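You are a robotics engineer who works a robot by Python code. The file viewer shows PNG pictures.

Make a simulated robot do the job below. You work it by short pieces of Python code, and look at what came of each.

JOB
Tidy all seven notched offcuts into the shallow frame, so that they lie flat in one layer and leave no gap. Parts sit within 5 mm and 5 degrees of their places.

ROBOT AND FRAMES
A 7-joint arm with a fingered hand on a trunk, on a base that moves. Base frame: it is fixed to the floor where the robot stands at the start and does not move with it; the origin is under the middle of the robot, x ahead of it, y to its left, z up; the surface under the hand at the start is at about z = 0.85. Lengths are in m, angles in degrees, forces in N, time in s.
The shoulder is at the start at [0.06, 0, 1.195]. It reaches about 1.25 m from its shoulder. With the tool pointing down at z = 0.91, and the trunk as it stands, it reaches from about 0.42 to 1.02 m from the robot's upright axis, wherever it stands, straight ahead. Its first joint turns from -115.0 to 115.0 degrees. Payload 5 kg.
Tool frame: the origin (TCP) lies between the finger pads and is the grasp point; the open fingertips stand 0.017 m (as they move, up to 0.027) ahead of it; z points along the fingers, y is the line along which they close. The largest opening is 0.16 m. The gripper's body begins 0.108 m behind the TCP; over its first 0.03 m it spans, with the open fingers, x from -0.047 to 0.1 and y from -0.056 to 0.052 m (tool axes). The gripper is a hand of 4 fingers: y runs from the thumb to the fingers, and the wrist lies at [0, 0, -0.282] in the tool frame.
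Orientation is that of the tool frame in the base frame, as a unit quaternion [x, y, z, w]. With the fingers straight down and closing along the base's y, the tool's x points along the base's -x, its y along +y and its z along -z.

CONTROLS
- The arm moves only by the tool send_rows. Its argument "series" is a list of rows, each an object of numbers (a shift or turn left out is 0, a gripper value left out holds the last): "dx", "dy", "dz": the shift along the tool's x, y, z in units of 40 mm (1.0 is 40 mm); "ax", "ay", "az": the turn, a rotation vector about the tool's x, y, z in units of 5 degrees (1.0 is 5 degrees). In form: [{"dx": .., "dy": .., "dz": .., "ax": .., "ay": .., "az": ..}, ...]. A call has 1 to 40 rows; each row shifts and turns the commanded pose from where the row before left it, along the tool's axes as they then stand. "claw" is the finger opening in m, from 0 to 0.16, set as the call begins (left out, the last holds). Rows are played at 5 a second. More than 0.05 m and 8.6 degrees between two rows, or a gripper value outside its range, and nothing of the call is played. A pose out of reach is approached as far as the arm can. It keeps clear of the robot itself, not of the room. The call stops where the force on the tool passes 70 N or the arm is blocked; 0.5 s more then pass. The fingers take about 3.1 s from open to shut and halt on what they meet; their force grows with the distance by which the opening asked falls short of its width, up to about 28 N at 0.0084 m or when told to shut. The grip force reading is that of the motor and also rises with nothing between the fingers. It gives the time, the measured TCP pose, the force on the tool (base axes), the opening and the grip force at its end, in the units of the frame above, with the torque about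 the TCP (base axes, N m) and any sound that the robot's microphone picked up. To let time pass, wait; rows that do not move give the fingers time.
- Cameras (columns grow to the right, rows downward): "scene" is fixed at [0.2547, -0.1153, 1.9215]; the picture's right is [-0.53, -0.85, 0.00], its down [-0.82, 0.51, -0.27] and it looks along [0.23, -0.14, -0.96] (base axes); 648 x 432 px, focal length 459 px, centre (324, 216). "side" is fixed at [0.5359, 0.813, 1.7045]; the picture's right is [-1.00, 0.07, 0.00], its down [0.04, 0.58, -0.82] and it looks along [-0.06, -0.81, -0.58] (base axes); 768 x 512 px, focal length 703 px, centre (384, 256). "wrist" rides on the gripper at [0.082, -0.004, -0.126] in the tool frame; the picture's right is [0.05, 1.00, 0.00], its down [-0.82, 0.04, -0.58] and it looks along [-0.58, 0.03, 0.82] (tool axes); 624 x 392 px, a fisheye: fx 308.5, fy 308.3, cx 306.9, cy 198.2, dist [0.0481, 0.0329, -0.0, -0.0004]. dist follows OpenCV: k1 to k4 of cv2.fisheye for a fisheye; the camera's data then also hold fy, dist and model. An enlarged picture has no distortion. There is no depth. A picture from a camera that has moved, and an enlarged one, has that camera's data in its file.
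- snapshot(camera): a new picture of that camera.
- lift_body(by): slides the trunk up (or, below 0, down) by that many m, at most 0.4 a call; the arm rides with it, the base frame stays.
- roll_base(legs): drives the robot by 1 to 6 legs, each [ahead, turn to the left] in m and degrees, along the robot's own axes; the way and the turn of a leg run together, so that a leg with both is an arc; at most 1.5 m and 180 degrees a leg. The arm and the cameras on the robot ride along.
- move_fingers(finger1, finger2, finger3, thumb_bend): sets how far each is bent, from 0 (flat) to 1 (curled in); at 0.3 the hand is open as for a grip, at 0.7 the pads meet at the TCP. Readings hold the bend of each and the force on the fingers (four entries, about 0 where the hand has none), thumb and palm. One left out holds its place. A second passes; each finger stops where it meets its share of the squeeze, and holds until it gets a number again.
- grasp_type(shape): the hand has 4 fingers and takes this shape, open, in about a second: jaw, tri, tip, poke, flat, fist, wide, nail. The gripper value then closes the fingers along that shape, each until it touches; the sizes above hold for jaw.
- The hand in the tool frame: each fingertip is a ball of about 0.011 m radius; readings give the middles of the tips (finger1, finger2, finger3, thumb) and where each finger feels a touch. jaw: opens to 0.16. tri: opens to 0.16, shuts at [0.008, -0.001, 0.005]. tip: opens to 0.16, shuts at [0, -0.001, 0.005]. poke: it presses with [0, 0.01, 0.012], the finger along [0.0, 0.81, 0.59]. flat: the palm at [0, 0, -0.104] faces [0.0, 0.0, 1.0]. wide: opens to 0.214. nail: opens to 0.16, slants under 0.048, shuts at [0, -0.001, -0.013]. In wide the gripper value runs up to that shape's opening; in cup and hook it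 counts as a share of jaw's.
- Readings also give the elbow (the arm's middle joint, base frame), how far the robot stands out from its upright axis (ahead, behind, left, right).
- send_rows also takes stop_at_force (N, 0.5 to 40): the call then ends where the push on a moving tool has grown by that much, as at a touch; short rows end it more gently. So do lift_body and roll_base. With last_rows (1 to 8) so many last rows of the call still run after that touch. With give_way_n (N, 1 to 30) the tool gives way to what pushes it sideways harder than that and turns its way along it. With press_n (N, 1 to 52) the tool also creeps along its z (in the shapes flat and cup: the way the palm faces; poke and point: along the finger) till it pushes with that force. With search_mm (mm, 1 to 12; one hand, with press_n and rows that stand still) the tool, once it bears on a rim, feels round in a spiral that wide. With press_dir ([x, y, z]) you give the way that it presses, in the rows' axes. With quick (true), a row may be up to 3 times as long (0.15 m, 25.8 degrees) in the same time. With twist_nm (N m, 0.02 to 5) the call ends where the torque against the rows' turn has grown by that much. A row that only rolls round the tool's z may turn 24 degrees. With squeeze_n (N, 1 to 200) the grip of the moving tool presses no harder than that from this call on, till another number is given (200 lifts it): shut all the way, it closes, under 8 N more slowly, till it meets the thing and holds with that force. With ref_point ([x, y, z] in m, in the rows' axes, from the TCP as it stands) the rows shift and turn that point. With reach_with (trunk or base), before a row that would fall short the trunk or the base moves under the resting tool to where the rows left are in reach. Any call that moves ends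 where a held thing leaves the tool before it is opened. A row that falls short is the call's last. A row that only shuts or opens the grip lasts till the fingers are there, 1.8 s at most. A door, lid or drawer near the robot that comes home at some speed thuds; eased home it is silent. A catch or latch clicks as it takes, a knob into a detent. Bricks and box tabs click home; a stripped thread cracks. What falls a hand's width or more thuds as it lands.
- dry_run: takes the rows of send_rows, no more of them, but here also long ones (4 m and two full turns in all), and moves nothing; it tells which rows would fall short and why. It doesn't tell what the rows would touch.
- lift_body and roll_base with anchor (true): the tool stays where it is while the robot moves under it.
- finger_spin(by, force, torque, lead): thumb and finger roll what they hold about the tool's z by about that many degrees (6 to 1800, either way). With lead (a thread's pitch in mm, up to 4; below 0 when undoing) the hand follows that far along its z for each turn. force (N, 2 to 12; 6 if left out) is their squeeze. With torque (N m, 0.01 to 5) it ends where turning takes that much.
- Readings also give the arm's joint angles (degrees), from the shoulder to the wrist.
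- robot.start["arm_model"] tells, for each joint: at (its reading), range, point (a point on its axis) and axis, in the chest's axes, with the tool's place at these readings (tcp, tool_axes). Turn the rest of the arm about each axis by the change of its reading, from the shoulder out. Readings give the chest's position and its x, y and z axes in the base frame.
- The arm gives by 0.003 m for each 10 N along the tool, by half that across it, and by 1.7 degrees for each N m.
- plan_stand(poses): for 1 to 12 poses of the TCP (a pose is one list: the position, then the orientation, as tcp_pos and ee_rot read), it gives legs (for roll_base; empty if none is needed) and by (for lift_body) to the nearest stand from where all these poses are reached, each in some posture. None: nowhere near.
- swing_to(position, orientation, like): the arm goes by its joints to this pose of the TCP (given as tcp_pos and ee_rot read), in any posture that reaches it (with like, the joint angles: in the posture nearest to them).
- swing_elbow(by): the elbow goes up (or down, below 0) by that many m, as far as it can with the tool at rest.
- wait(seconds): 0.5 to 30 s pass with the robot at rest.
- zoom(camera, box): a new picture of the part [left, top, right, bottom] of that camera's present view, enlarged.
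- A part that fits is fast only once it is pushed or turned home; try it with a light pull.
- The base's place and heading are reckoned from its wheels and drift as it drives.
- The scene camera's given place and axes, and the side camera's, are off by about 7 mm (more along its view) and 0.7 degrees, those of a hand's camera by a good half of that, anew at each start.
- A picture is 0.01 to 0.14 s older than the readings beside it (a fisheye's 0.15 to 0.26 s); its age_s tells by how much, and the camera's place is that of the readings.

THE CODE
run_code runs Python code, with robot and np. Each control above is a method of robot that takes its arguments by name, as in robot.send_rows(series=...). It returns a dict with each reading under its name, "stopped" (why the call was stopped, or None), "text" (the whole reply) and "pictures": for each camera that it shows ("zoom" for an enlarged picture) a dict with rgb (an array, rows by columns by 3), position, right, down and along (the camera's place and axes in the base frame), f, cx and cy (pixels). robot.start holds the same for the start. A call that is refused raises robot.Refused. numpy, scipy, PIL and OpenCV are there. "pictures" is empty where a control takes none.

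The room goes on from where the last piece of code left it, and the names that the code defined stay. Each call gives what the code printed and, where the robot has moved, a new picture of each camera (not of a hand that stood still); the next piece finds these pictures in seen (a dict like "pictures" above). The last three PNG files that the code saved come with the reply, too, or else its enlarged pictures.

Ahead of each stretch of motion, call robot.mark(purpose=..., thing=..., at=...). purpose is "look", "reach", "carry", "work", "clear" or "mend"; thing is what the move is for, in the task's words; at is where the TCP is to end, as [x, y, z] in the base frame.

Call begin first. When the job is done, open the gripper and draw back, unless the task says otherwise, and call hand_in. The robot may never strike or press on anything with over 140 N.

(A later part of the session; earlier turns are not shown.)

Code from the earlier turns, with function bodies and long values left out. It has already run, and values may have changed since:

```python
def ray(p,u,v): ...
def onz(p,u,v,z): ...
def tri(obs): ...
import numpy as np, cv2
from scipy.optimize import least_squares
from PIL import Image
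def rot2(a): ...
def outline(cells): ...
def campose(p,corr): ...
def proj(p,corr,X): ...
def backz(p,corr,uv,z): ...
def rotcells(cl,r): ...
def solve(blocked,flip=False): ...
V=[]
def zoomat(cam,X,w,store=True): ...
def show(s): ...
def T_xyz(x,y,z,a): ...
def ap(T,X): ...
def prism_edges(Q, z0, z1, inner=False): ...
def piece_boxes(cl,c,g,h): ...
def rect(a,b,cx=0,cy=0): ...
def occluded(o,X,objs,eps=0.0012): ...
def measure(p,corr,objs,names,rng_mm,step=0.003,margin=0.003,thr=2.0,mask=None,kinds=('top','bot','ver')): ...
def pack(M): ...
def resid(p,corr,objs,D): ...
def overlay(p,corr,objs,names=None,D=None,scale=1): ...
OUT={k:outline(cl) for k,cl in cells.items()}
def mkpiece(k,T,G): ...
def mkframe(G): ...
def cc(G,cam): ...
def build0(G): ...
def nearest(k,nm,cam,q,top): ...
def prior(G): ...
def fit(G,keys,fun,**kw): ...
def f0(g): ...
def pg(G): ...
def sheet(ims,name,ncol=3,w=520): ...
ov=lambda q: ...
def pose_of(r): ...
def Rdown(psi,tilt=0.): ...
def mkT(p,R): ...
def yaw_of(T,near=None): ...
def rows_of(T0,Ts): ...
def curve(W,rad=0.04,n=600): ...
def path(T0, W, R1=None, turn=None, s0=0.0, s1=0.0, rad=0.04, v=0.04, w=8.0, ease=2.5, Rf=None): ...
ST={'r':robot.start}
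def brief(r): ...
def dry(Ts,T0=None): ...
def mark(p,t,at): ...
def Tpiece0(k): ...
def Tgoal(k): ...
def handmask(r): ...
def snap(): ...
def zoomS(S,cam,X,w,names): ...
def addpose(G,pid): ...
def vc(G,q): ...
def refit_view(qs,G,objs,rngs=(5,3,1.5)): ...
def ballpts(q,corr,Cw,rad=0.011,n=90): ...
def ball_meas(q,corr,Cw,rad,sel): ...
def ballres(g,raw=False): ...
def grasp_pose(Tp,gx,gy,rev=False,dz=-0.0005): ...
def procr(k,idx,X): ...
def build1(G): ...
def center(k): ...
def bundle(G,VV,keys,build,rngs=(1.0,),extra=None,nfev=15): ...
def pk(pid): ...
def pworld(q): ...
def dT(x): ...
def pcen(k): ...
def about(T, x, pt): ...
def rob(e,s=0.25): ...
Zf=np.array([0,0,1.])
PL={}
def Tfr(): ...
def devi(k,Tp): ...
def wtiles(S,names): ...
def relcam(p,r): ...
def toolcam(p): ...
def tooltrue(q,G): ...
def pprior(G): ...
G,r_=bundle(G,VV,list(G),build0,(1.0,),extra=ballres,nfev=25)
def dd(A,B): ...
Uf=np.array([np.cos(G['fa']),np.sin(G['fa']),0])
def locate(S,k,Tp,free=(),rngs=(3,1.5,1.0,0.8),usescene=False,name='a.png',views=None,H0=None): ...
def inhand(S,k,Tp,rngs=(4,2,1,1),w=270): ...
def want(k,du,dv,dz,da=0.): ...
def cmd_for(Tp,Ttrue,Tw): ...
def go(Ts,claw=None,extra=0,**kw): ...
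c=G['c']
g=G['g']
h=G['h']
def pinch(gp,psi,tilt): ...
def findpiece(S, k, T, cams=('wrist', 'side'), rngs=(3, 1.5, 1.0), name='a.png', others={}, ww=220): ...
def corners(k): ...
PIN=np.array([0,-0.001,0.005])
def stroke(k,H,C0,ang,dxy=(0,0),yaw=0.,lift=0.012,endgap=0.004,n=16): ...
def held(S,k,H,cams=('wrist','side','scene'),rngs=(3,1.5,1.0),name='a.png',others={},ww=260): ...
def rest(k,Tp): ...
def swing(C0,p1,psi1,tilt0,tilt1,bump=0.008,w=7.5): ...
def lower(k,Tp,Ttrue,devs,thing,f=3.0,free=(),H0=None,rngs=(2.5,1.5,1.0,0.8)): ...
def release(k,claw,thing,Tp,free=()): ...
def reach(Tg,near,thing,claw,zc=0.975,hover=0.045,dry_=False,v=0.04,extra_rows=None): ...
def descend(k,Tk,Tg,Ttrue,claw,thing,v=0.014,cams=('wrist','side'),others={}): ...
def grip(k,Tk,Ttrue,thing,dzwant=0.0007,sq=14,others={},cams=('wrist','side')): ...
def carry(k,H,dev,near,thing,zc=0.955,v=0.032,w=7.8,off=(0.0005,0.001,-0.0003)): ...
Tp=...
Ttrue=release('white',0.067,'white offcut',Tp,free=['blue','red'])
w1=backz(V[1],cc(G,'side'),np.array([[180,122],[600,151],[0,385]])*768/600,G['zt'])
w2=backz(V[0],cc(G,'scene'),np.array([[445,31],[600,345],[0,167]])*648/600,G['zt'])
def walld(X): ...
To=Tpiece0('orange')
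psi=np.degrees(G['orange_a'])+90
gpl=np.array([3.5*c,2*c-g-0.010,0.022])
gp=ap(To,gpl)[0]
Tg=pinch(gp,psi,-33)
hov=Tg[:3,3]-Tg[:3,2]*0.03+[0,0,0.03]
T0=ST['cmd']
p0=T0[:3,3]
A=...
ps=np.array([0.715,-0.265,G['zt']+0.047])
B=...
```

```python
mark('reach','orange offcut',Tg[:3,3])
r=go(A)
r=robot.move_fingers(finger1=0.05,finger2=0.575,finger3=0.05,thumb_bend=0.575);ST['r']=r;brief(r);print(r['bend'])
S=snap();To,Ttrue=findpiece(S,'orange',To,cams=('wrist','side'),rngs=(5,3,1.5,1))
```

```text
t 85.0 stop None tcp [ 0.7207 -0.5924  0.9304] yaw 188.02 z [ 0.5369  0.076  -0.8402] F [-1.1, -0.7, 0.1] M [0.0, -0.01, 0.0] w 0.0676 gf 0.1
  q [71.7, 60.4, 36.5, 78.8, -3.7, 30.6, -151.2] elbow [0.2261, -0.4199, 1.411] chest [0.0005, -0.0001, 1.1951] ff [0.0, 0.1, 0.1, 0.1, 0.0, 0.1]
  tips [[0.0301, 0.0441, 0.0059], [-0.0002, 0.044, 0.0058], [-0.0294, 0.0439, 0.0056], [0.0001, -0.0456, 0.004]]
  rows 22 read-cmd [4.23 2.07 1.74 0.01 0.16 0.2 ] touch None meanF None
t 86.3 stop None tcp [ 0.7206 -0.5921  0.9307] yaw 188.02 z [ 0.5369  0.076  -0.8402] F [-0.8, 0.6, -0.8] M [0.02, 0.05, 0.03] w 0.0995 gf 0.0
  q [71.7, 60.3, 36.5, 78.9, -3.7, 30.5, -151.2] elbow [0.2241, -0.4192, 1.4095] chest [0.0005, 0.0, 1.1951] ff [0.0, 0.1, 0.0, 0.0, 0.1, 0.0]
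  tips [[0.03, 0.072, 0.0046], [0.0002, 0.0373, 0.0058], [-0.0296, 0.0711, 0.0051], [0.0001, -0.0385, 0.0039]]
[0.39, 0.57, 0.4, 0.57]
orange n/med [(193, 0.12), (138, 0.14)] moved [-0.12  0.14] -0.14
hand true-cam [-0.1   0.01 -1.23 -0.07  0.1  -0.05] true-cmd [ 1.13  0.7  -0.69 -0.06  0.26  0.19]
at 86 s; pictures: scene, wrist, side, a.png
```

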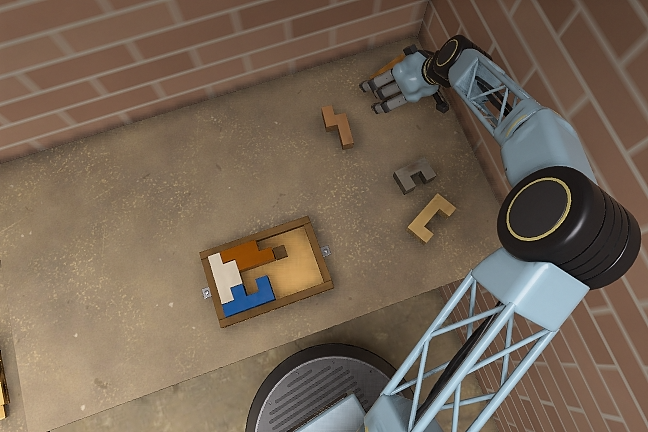

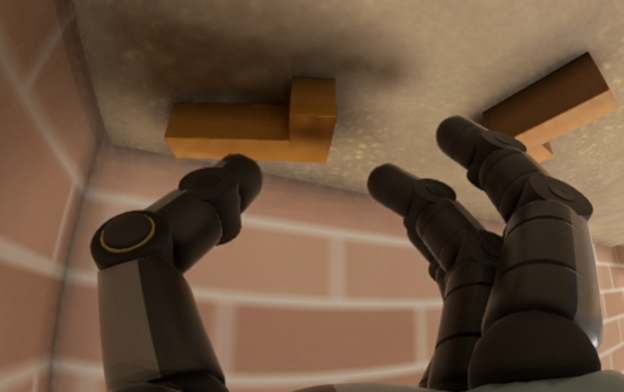

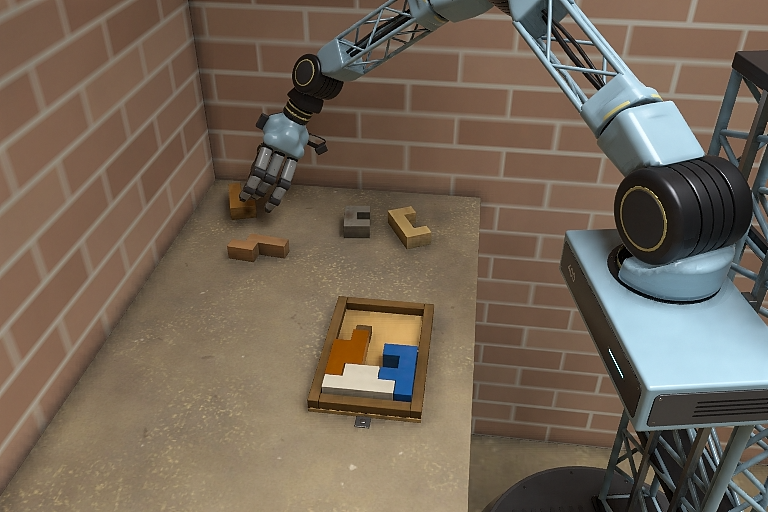

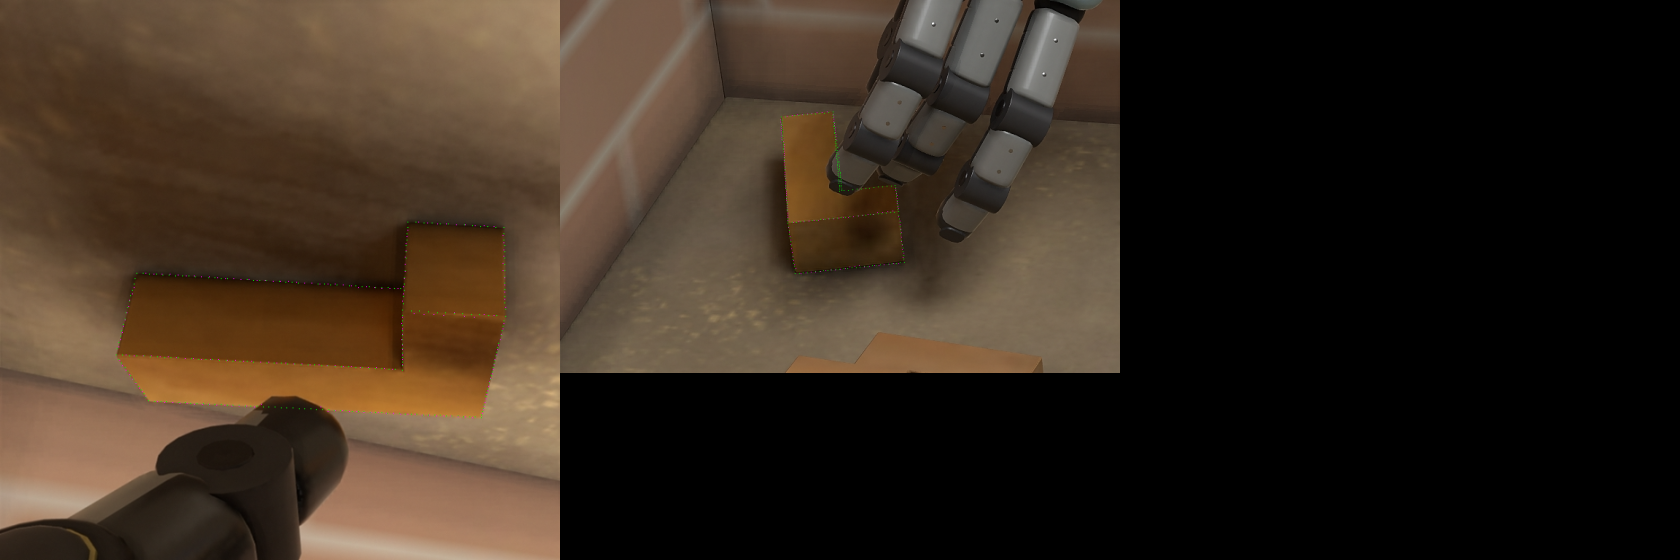

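```python
r=robot.wait(seconds=0.5);ST['r']=r;brief(r);print(r['bend'])
```

```text
t 86.8 stop None tcp [ 0.7206 -0.5922  0.9307] yaw 188.02 z [ 0.5369  0.076  -0.8402] F [-0.2, 0.1, 0.2] M [-0.03, -0.02, -0.01] w 0.1122 gf 0.2
  q [71.7, 60.3, 36.5, 78.9, -3.7, 30.6, -151.2] elbow [0.2241, -0.4192, 1.4095] chest [0.0005, 0.0, 1.1951] ff [0.0, 0.0, 0.0, 0.0, 0.0, 0.1]
  tips [[0.0299, 0.0855, 0.0016], [0.0002, 0.0373, 0.0058], [-0.0297, 0.0839, 0.0022], [-0.0005, -0.0384, 0.0038]]
[0.33, 0.57, 0.33, 0.57]
at 87 s; pictures: scene, wrist, side
```

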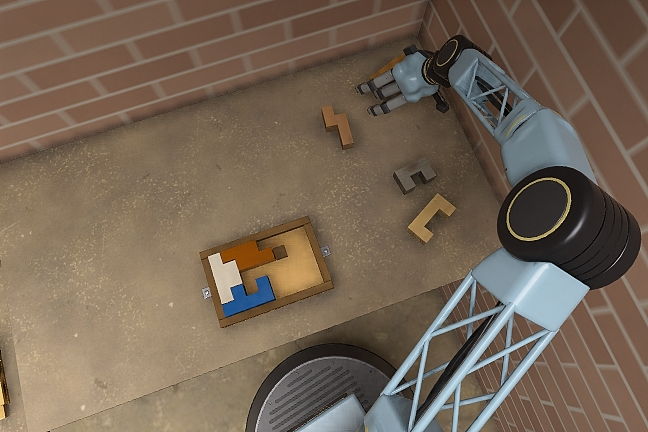

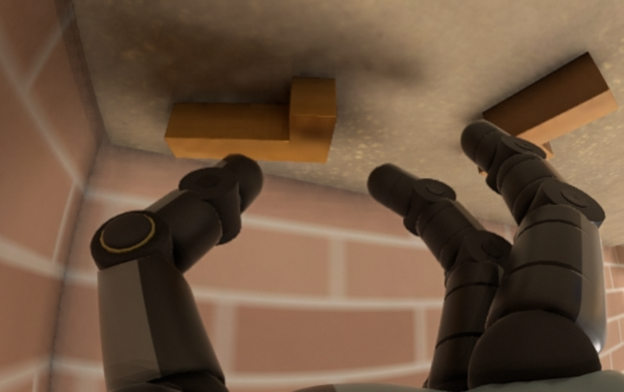

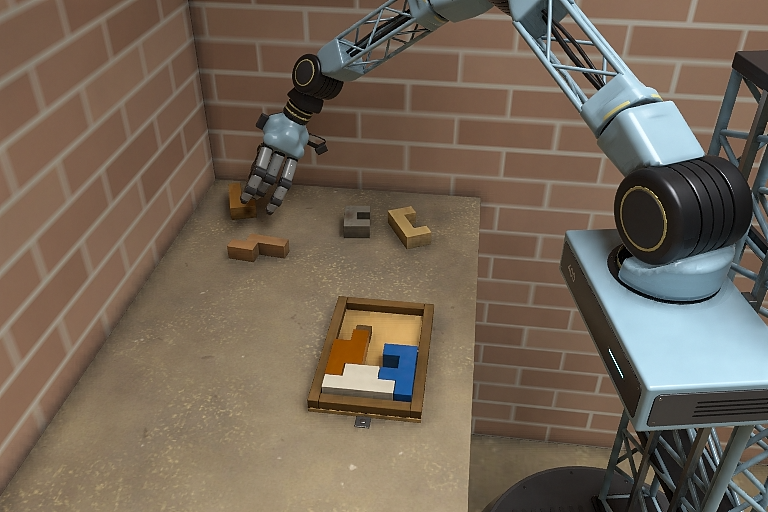

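```python
def survey(S,free,name='b.png',cams=('scene','side')):
    names=['frame','block']+list(PL);qs=[]
    for cam in cams:
        for du in (-0.06,0.06):
            qs.append(zoomS(S,cam,np.array([G['fx'],G['fy'],0.875])+Uf*du,108 if cam=='scene' else 128,names))
    return locate(S,None,None,free=free,views=qs,rngs=(1.2,0.8,0.6),name=name)
S=snap();survey(S,['blue','red','white'])
gp=ap(To,gpl)[0];off=Ttrue[:3,3]-ST['cmd'][:3,3]
Tg=pinch(gp-off,psi,-33)
mark('reach','orange offcut',Tg[:3,3])
A=path(ST['cmd'],[Tg[:3,3]+[-0.004,0,0.022],Tg[:3,3]],Tg[:3,:3],s1=0.02,v=0.0055,ease=1.5)
r=go(A,stop_at_force=3);print(r['bend'])
S=snap();To,Ttrue=findpiece(S,'orange',To,cams=('wrist','side'),ww=260)
print('pinch in piece',ap(np.linalg.inv(To)@Ttrue,PIN)*1000,gpl*1000)
print('tips world',ap(Ttrue,r['fingertips']))
```

```text
n/med [(530, 0.16), (581, 0.18), (709, 0.17), (791, 0.18)]
hand true-cam [0. 0. 0. 0. 0. 0.] true-cmd [1.23 0.7  0.54 0.01 0.17 0.24]
 placed blue [0.04 0.48 0.4 ]
 placed red [ 1.32 -0.57  0.23]
 placed white [-0.4   0.69  0.29]
t 89.8 stop None tcp [ 0.7347 -0.591   0.8766] yaw 188.02 z [ 0.5369  0.076  -0.8402] F [0.9, -0.1, 0.7] M [0.0, 0.05, 0.0] w 0.1393 gf 0.1
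  q [69.4, 65.0, 34.8, 76.3, -3.3, 28.2, -152.6] elbow [0.2472, -0.4277, 1.3759] chest [0.0005, 0.0, 1.1956] ff [0.0, 0.0, 0.0, 0.1, 0.0, 0.0]
  tips [[0.0298, 0.1121, -0.0068], [0.0002, 0.0373, 0.0058], [-0.0302, 0.1125, -0.0057], [0.0002, -0.0386, 0.0044]]
  rows 12 read-cmd [3.21 1.75 2.41 0.01 0.16 0.2 ] touch None meanF None
[0.13, 0.57, 0.13, 0.57]
orange n/med [(138, 0.12), (112, 0.19)] moved [-0.02 -0.14] -0.09
hand true-cam [-0.46 -0.13 -1.39 -0.12  0.06 -0.06] true-cmd [ 0.53  0.19 -0.66 -0.14  0.17  0.12]
pinch in piece [[101.2195  48.0905  22.0264]] [101.5431  47.383   22.    ]
tips world [[ 0.6881 -0.4855  0.8629]
 [ 0.7298 -0.5552  0.8685]
 [ 0.7386 -0.478   0.8945]
 [ 0.7395 -0.6305  0.8698]]
at 90 s; pictures: scene, wrist, side, b.png, a.png
```

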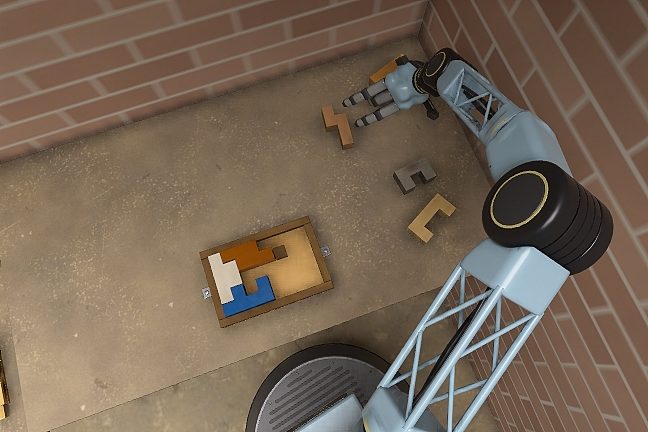

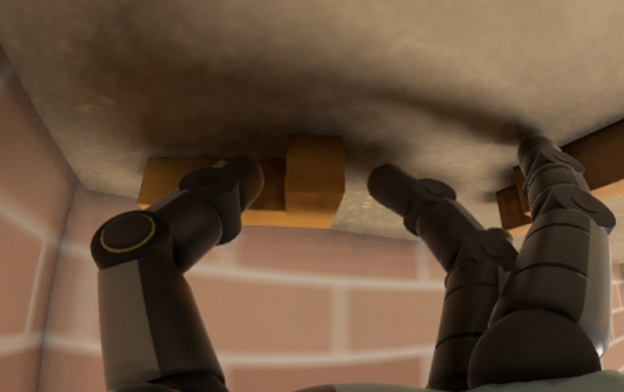

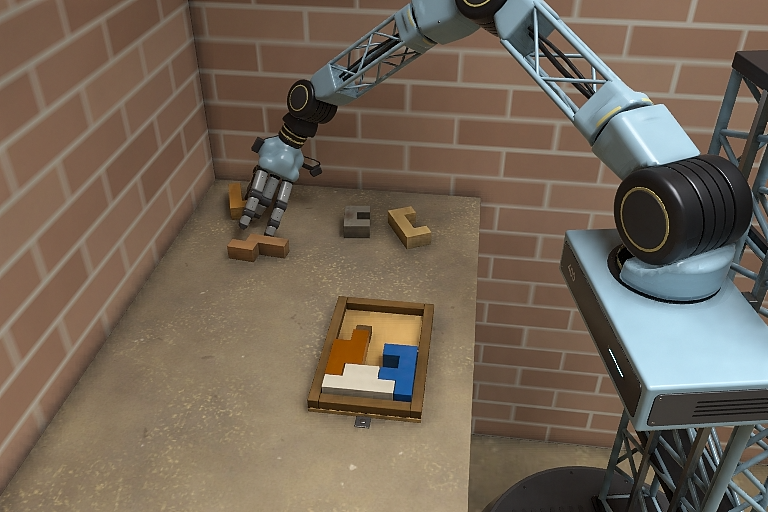

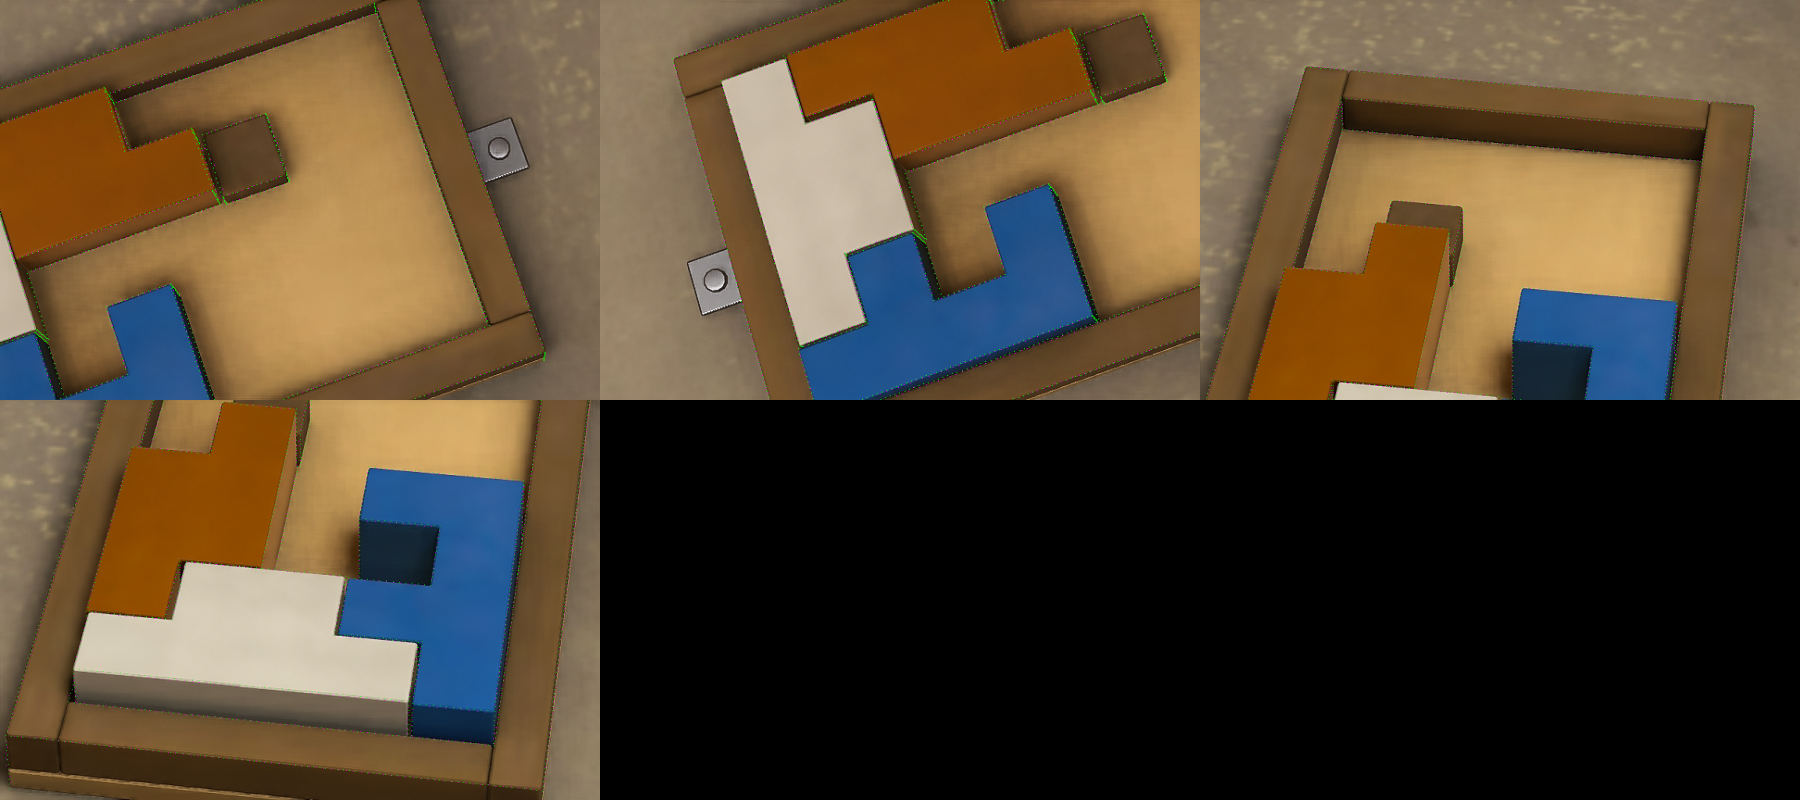

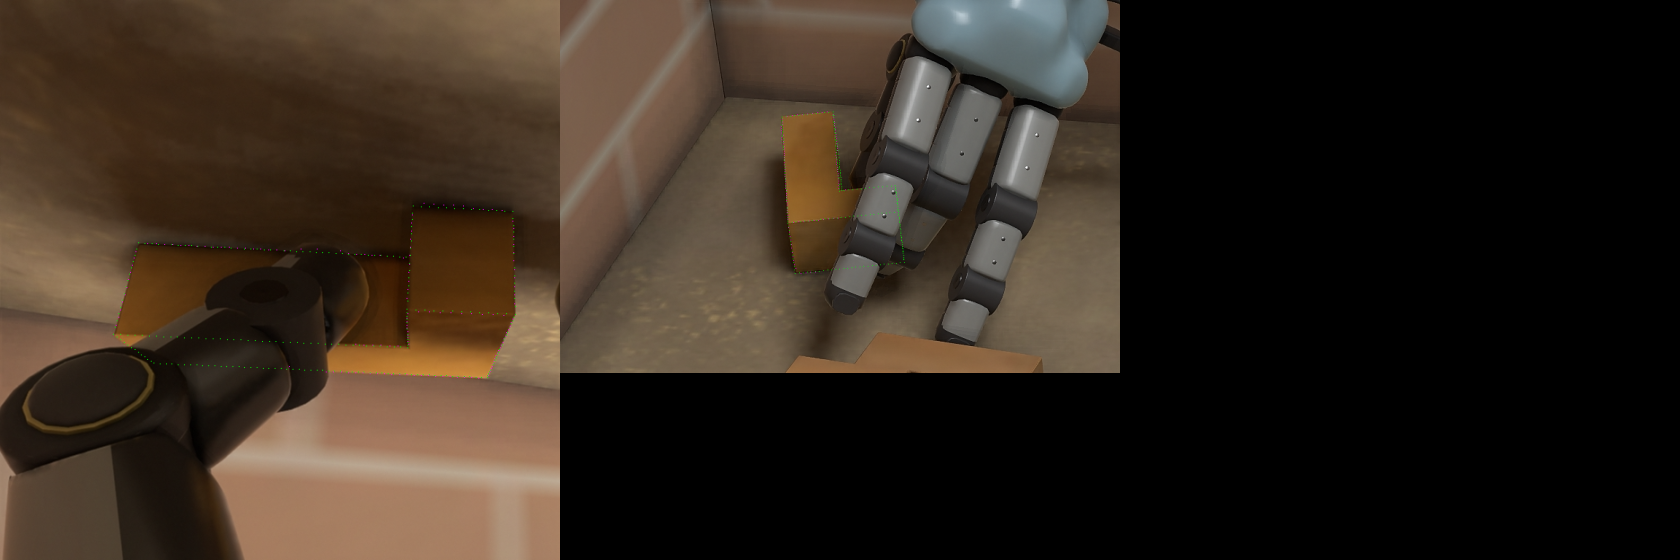

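```python
r=robot.move_fingers(finger2=0.7,thumb_bend=0.7);ST['r']=r;brief(r);print(r['bend'],r.get('touch'))
```

```text
t 91.1 stop None tcp [ 0.7348 -0.5913  0.8764] yaw 188.02 z [ 0.5369  0.076  -0.8402] F [0.1, -0.9, 0.2] M [0.01, -0.02, -0.03] w 0.1298 gf 5.3
  q [69.4, 65.0, 34.8, 76.2, -3.3, 28.2, -152.6] elbow [0.2472, -0.4277, 1.3759] chest [0.0005, 0.0, 1.1956] ff [0.0, 4.7, 0.0, 0.1, 5.1, 0.0]
  tips [[0.0296, 0.1214, -0.011], [0.0004, 0.0286, 0.0096], [-0.0302, 0.1212, -0.0116], [0.0001, -0.0191, 0.0049]]
[0.05, 0.61, 0.05, 0.68] [None, [0.0002, 0.0188, 0.0097], None, [-0.001, -0.0089, 0.0068]]
at 91 s; pictures: scene, wrist, side
```

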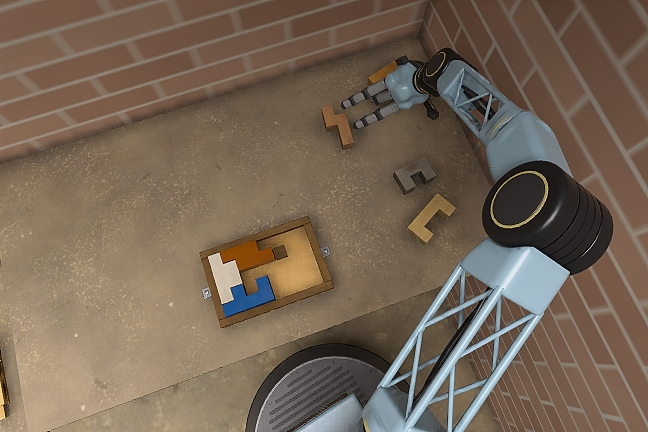

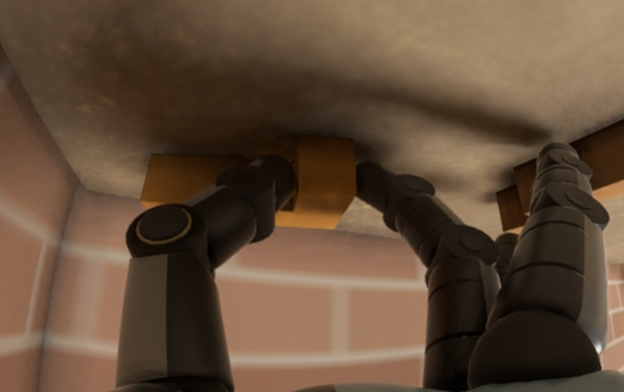

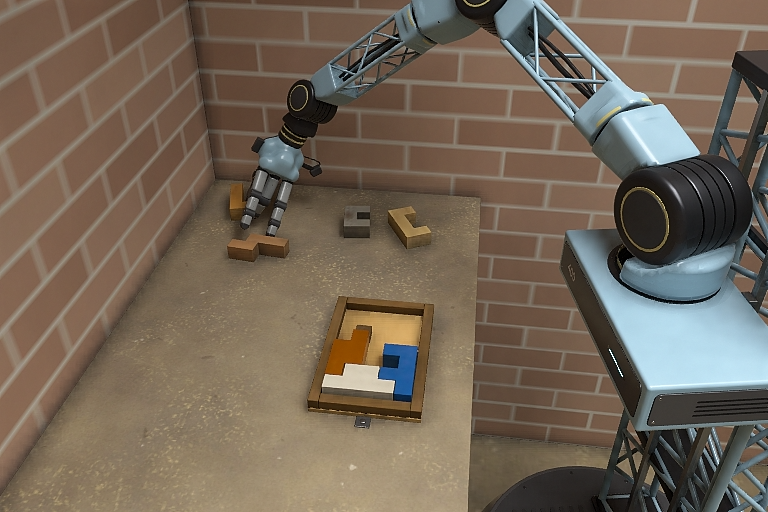

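```python
r=go([],extra=1,squeeze_n=200);print(r['bend'])
if r['finger forces'][1]<8:
    r=robot.move_fingers(finger2=0.72);ST['r']=r;brief(r);print(r['bend'],r.get('touch'))
```

```text
t 91.8 stop None tcp [ 0.7344 -0.5916  0.8766] yaw 187.91 z [ 0.537   0.0755 -0.8402] F [0.4, -1.4, 2.7] M [0.06, 0.01, -0.02] w 0.116 gf 12.4
  q [69.5, 65.0, 34.8, 76.1, -3.3, 28.3, -152.6] elbow [0.2472, -0.4277, 1.3759] chest [0.0004, 0.0, 1.1956] ff [0.0, 11.4, 0.1, 0.2, 13.8, 0.1]
  tips [[0.0296, 0.1214, -0.011], [-0.0006, 0.0387, 0.0116], [-0.0302, 0.1212, -0.0116], [0.0002, -0.0052, 0.0018]]
  rows 1 read-cmd [2.91 1.15 2.41 0.04 0.17 0.09] touch [None, [-0.0003, 0.0323, 0.0087], None, [-0.001, 0.0036, 0.0054]] meanF [0.18, -1.01, 2.08]
[0.05, 0.55, 0.05, 0.73]
at 92 s; pictures: scene, wrist, side
```

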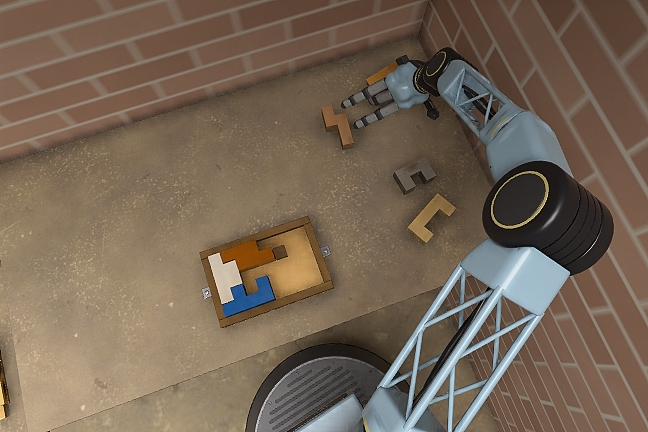

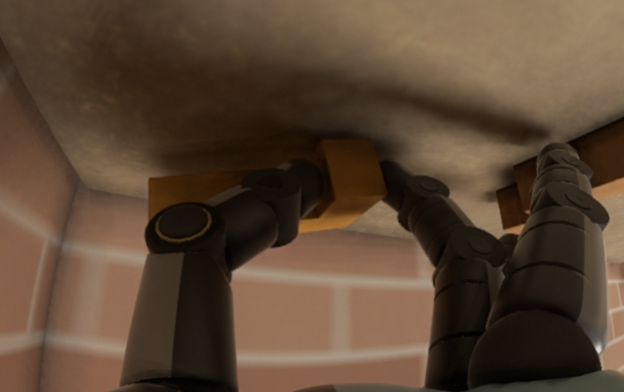

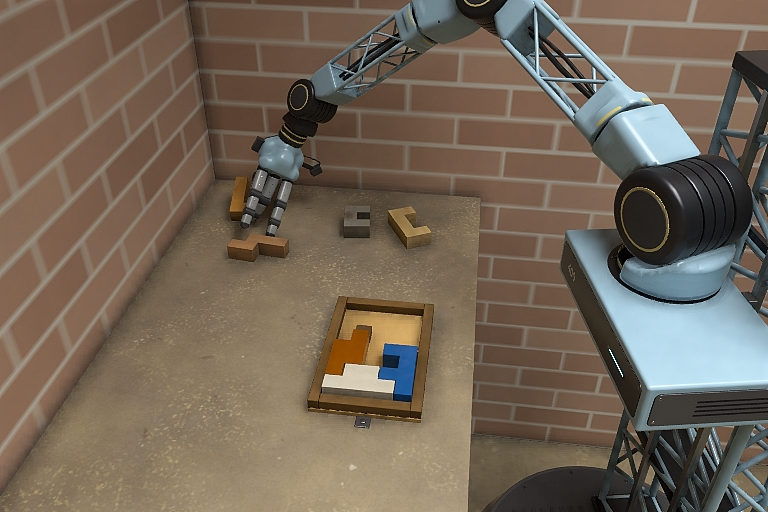

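```python
S=snap()
q1=zoomS(S,'wrist',ap(To,pcen('orange'))[0]+[0,0.02,0.01],280,['orange']);q2=zoomS(S,'side',ap(To,pcen('orange'))[0]+[0,0.02,0.01],128,['orange']);q3=zoomS(S,'scene',ap(To,pcen('orange'))[0]+[0,0.02,0.01],108,['orange'])
Image.fromarray((255*(q1['rgb']/255.)**0.6).astype(np.uint8)).save('a.png');Image.fromarray(q2['rgb']).save('b.png');Image.fromarray(q3['rgb']).save('c.png')
P,N=OUT['orange'];print(P)
```

```text
[[0. 0.]
 [4. 0.]
 [4. 2.]
 [3. 2.]
 [3. 1.]
 [0. 1.]]
at 92 s; pictures: a.png, b.png, c.png
```

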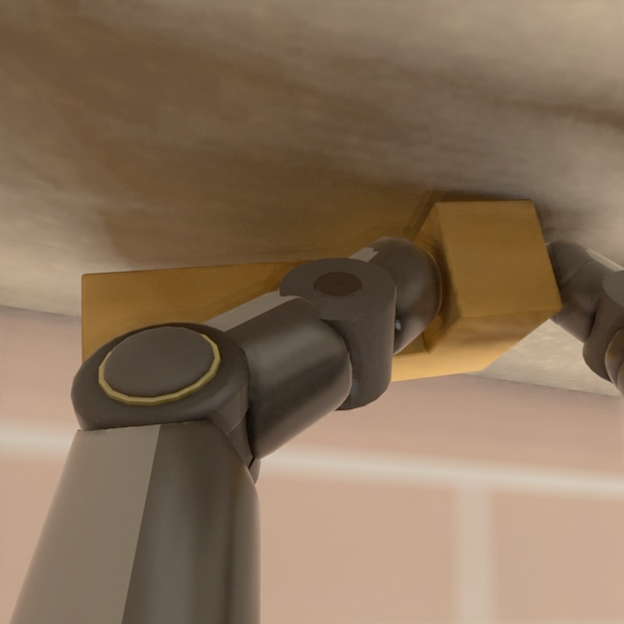

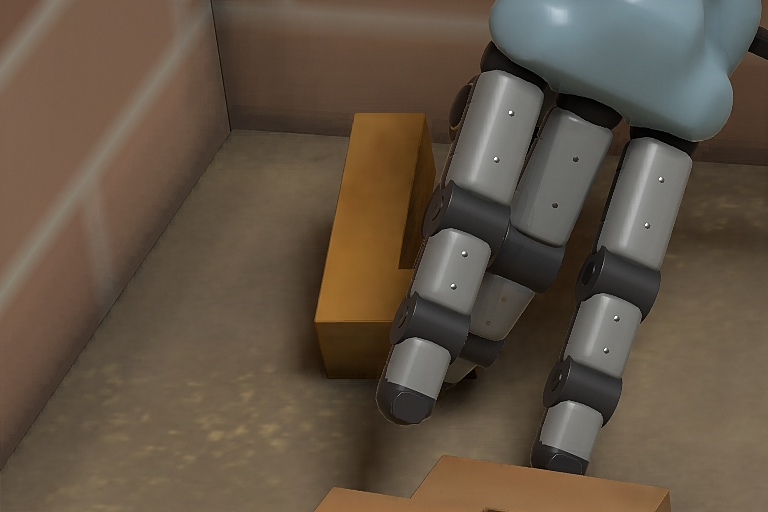

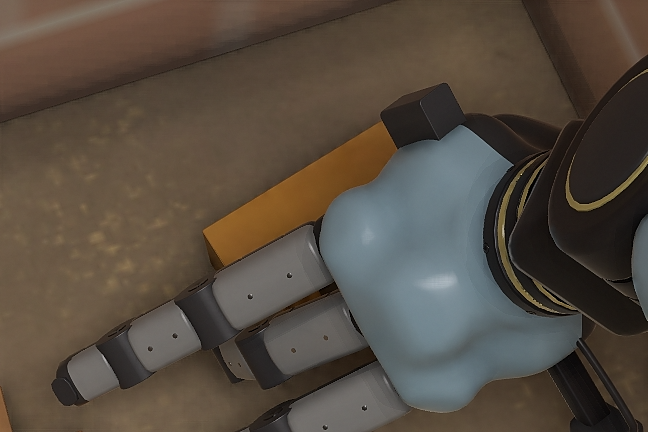

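```python
Cn=corners('orange')  # 0..5 bottom, 6..11 top
ob_=[(q1,3,(438,202)),(q1,2,(532,199)),(q1,8,(562,310)),(q1,9,(462,320)),(q1,10,(430,351)),(q1,5,(82,274)),(q1,7,(479,370)),
     (q2,6,(355,113)),(q2,11,(425,113)),(q2,7,(315,321)),(q2,1,(326,378)),(q2,10,(398,268)),(q3,7,(203,231))]
cen=ap(To,pcen('orange'))[0]
rr=least_squares(lambda x:np.concatenate([proj(q,cc(G,q['cam']),ap(about(To,x*1e-3,cen),Cn[i]))[0]-uv for q,i,uv in ob_]),np.zeros(6),loss='soft_l1',f_scale=3)
print(rr.x[:3],np.degrees(rr.x[3:]*1e-3),rr.fun.round(1))
H=np.linalg.inv(toolcam(S['wrist']))@about(To,rr.x*1e-3,cen)
Tp,Ttrue=held(S,'orange',H,rngs=(2,1.2,1));H=np.linalg.inv(Ttrue)@Tp
print(H);print('contacts in piece',ap(np.linalg.inv(H),[r['touch'][1],r['touch'][3]])*1000);print('balls in piece',ap(np.linalg.inv(H),[r['fingertips'][1],r['fingertips'][3]])*1000)
```

```text
[-10.7846  14.1051  13.7154] [-12.8131   0.8298 -11.3416] [-1.  -0.3  3.2 -0.8  4.7 -1.8  1.7 -1.4 -2.3  2.3 -6.6 -0.9  2.4 -2.9 -2.1  1.  -1.4 -0.3 -2.9 -2.7  0.8 -0.8 -2.4 -2.1 -0.7 -3.4]
orange n/med [(130, 0.16), (121, 0.17), (48, 0.07)] slip [ 1.9   0.17 -0.52] [ 0.27 -1.17  0.46]
hand true-cam [-2.29  0.11 -0.61 -0.52  0.12 -0.02] true-cmd [-0.16  0.33  1.15 -0.43  0.2   0.15]
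z row [-0.224   0.0032  0.9746] lowest 0.23318230402269435
[[-0.0449  0.8218 -0.568  -0.0235]
 [ 0.9568  0.1989  0.2122 -0.0933]
 [ 0.2873 -0.534  -0.7952  0.0182]
 [ 0.      0.      0.      1.    ]]
contacts in piece [[116.4479  49.083   21.0336]
 [ 88.0716  44.5617  17.9657]]
balls in piece [[123.418   48.5609  20.2559]
 [ 78.5637  45.7198  18.2796]]
at 92 s; pictures: a.png
```

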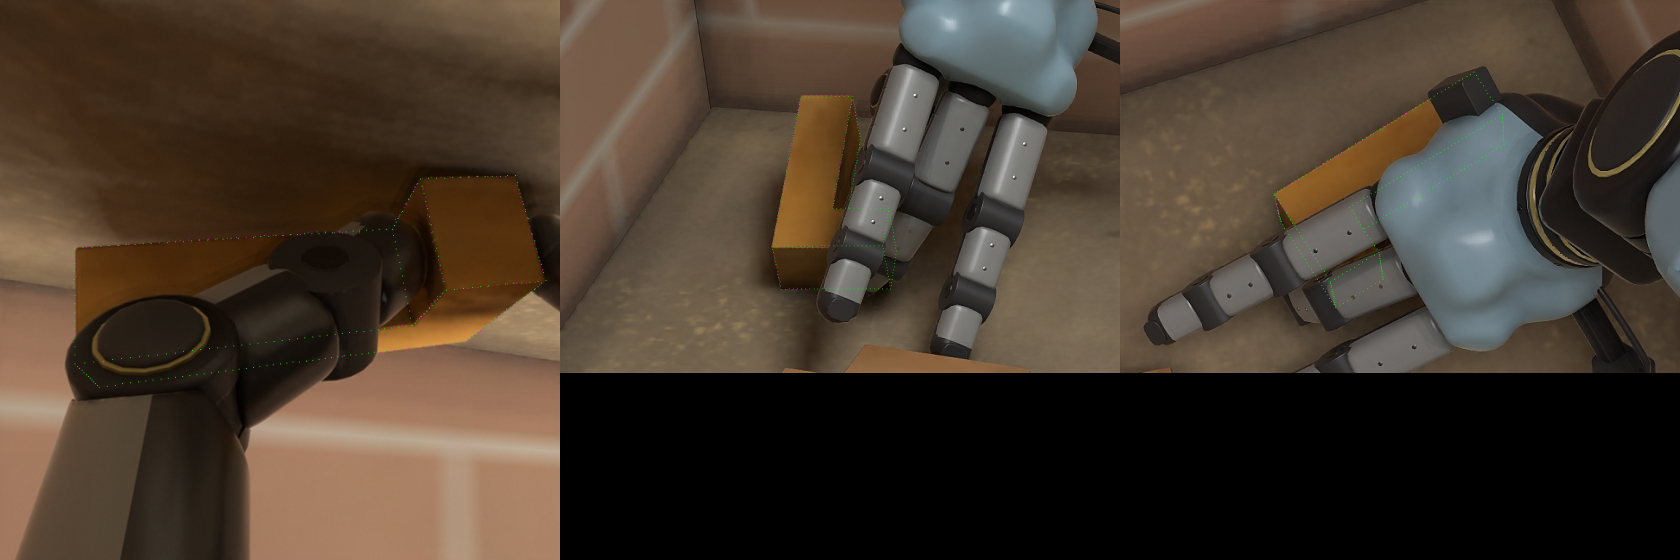

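```python
a=np.radians(-20);ex=np.array([np.cos(a),np.sin(a),0]);Rs=np.stack([ex,Zf,np.cross(ex,Zf)],1)
Tst=mkT(np.array([0.70,-0.24,G['zt']])-Rs@[2*c,g,h/2],Rs)
Tw=Tst.copy();Tw[2,3]+=0.014
C1=cmd_for(Tp,Ttrue,Tw);print(C1,yaw_of(C1,70))
T0=ST['cmd'];p0=T0[:3,3];p1=C1[:3,3]
A=path(T0,[[p0[0]-0.005,p0[1]+0.003,0.975],[p1[0],p1[1],0.965],p1],C1[:3,:3],turn=yaw_of(C1,70)-yaw_of(T0,188),s0=0.07,s1=0.02,rad=0.045,v=0.024,w=6.5,ease=3)
pts=np.r_[ap(H,Cn),np.array(r['fingertips'])]
for T in A[::2]:
    X=ap(T,pts);W_=walld(ap(T,[[0,0,-0.282],[0.1,0,-0.13]]));print(T[:3,3],'piece low',round(X[:12,2].min()-G['zt'],3),'tips low',round(X[12:,2].min()-G['zt'],3),'wall',walld(X).min(0).round(3),W_.min(0).round(3))
print(len(A),robot.dry_run(series=rows_of(T0,A))['text'])
```

```text
[[ 0.1594  0.8232  0.5449  0.7218]
 [ 0.5488 -0.5327  0.6442 -0.254 ]
 [ 0.8206  0.1963 -0.5367  0.9071]
 [ 0.      0.      0.      1.    ]] 57.092584069555045
[ 0.7313 -0.5926  0.8781] piece low 0.003 tips low 0.021 wall [0.069 0.085] [0.099 0.288]
[ 0.7298 -0.5917  0.9092] piece low 0.034 tips low 0.052 wall [0.07  0.087] [0.1  0.29]
[ 0.7274 -0.5853  0.955 ] piece low 0.079 tips low 0.098 wall [0.075 0.093] [0.111 0.289]
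[ 0.7259 -0.5501  0.9736] piece low 0.092 tips low 0.117 wall [0.103 0.109] [0.172 0.271]
[ 0.7255 -0.5174  0.9728] piece low 0.085 tips low 0.116 wall [0.13  0.112] [0.219 0.246]
[ 0.7251 -0.4887  0.972 ] piece low 0.08 tips low 0.115 wall [0.156 0.116] [0.249 0.218]
[ 0.7247 -0.4622  0.9712] piece low 0.075 tips low 0.115 wall [0.182 0.101] [0.264 0.192]
[ 0.7244 -0.4367  0.9704] piece low 0.071 tips low 0.115 wall [0.208 0.088] [0.266 0.173]
[ 0.724  -0.4117  0.9697] piece low 0.068 tips low 0.115 wall [0.238 0.08 ] [0.261 0.163]
[ 0.7237 -0.3865  0.9689] piece low 0.066 tips low 0.115 wall [0.271 0.075] [0.25  0.165]
[ 0.7233 -0.3607  0.9682] piece low 0.066 tips low 0.116 wall [0.309 0.075] [0.24  0.181]
[ 0.7229 -0.3334  0.9674] piece low 0.066 tips low 0.116 wall [0.352 0.081] [0.234 0.209]
[ 0.7225 -0.3033  0.9665] piece low 0.067 tips low 0.117 wall [0.399 0.091] [0.239 0.24 ]
[ 0.722  -0.2688  0.9591] piece low 0.062 tips low 0.11 wall [0.413 0.106] [0.259 0.256]
[ 0.7218 -0.254   0.9227] piece low 0.028 tips low 0.074 wall [0.412 0.115] [0.272 0.27 ]
[ 0.7218 -0.254   0.9071] piece low 0.013 tips low 0.058 wall [0.412 0.115] [0.272 0.27 ]
31 every row is in reach
fingertips at the last pose, as now bent (base frame): [[0.822, -0.307, 0.963], [0.762, -0.265, 0.91], [0.812, -0.34, 0.914], [0.719, -0.248, 0.907]]
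at 92 s; pictures: scene, wrist, side
```

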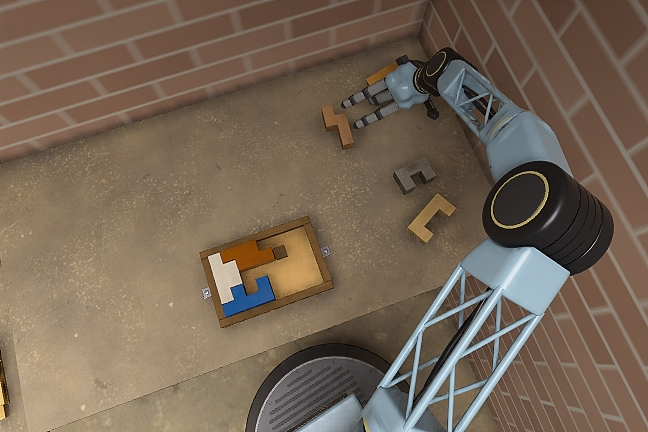

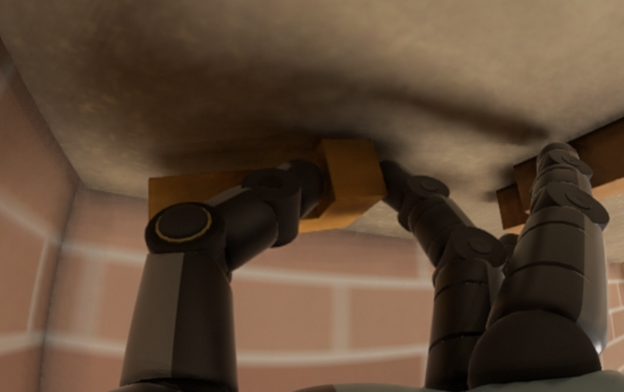

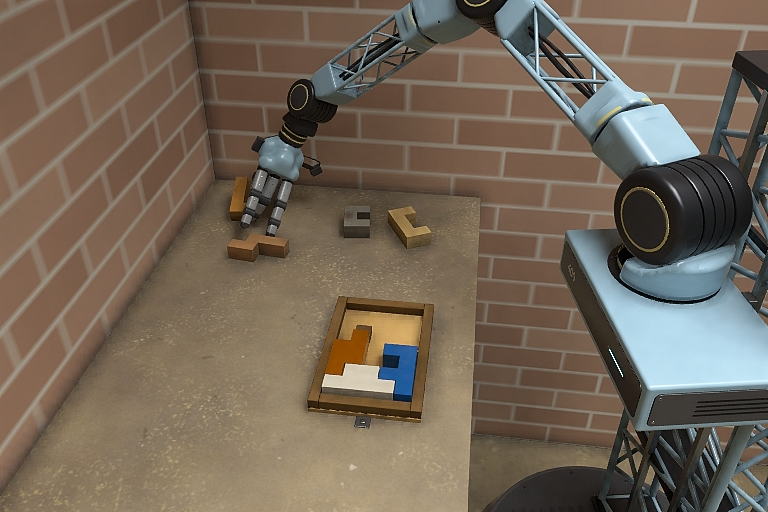

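```python
mark('carry','orange offcut',C1[:3,3])
r=go(path(ST['cmd'],[ST['cmd'][:3,3]+[-0.001,0.0005,0.03]],v=0.012,ease=1.5));print(r['bend'])
S=snap();Tp,Ttrue=held(S,'orange',H,rngs=(6,4,2,1.2,1),ww=280);H=np.linalg.inv(Ttrue)@Tp
print('balls in piece',ap(np.linalg.inv(H),[r['fingertips'][1],r['fingertips'][3]])*1000)
```

```text
t 93.3 stop None tcp [ 0.7318 -0.5905  0.9054] yaw 188.02 z [ 0.5369  0.076  -0.8402] F [-0.1, 0.8, -1.4] M [0.02, 0.04, -0.03] w 0.1161 gf 11.6
  q [69.9, 62.5, 35.3, 77.1, -3.2, 29.6, -151.6] elbow [0.2411, -0.4218, 1.3922] chest [0.0005, 0.0, 1.1955] ff [0.0, 10.7, 0.0, 0.0, 12.5, 0.0]
  tips [[0.0296, 0.1214, -0.011], [-0.0006, 0.0387, 0.0116], [-0.0302, 0.1212, -0.0116], [0.0002, -0.0052, 0.0018]]
  rows 5 read-cmd [1.31 1.75 1.21 0.01 0.16 0.2 ] touch [None, [0.0, 0.032, 0.0084], None, [-0.0011, 0.0026, 0.0057]] meanF None
[0.05, 0.55, 0.05, 0.73]
orange n/med [(120, 0.09), (123, 0.18), (47, 0.06)] slip [-0.97  1.36  1.63] [-1.49 -0.25 -0.29]
hand true-cam [-0.91 -0.63 -0.33 -0.16  0.06 -0.03] true-cmd [ 0.02 -0.12 -0.84 -0.19  0.23  0.15]
z row [-0.2449 -0.002   0.9695] lowest 28.660701053090044
balls in piece [[122.2906  47.9016  20.1279]
 [ 77.521   44.7859  16.9873]]
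at 93 s; pictures: scene, wrist, side, a.png
```

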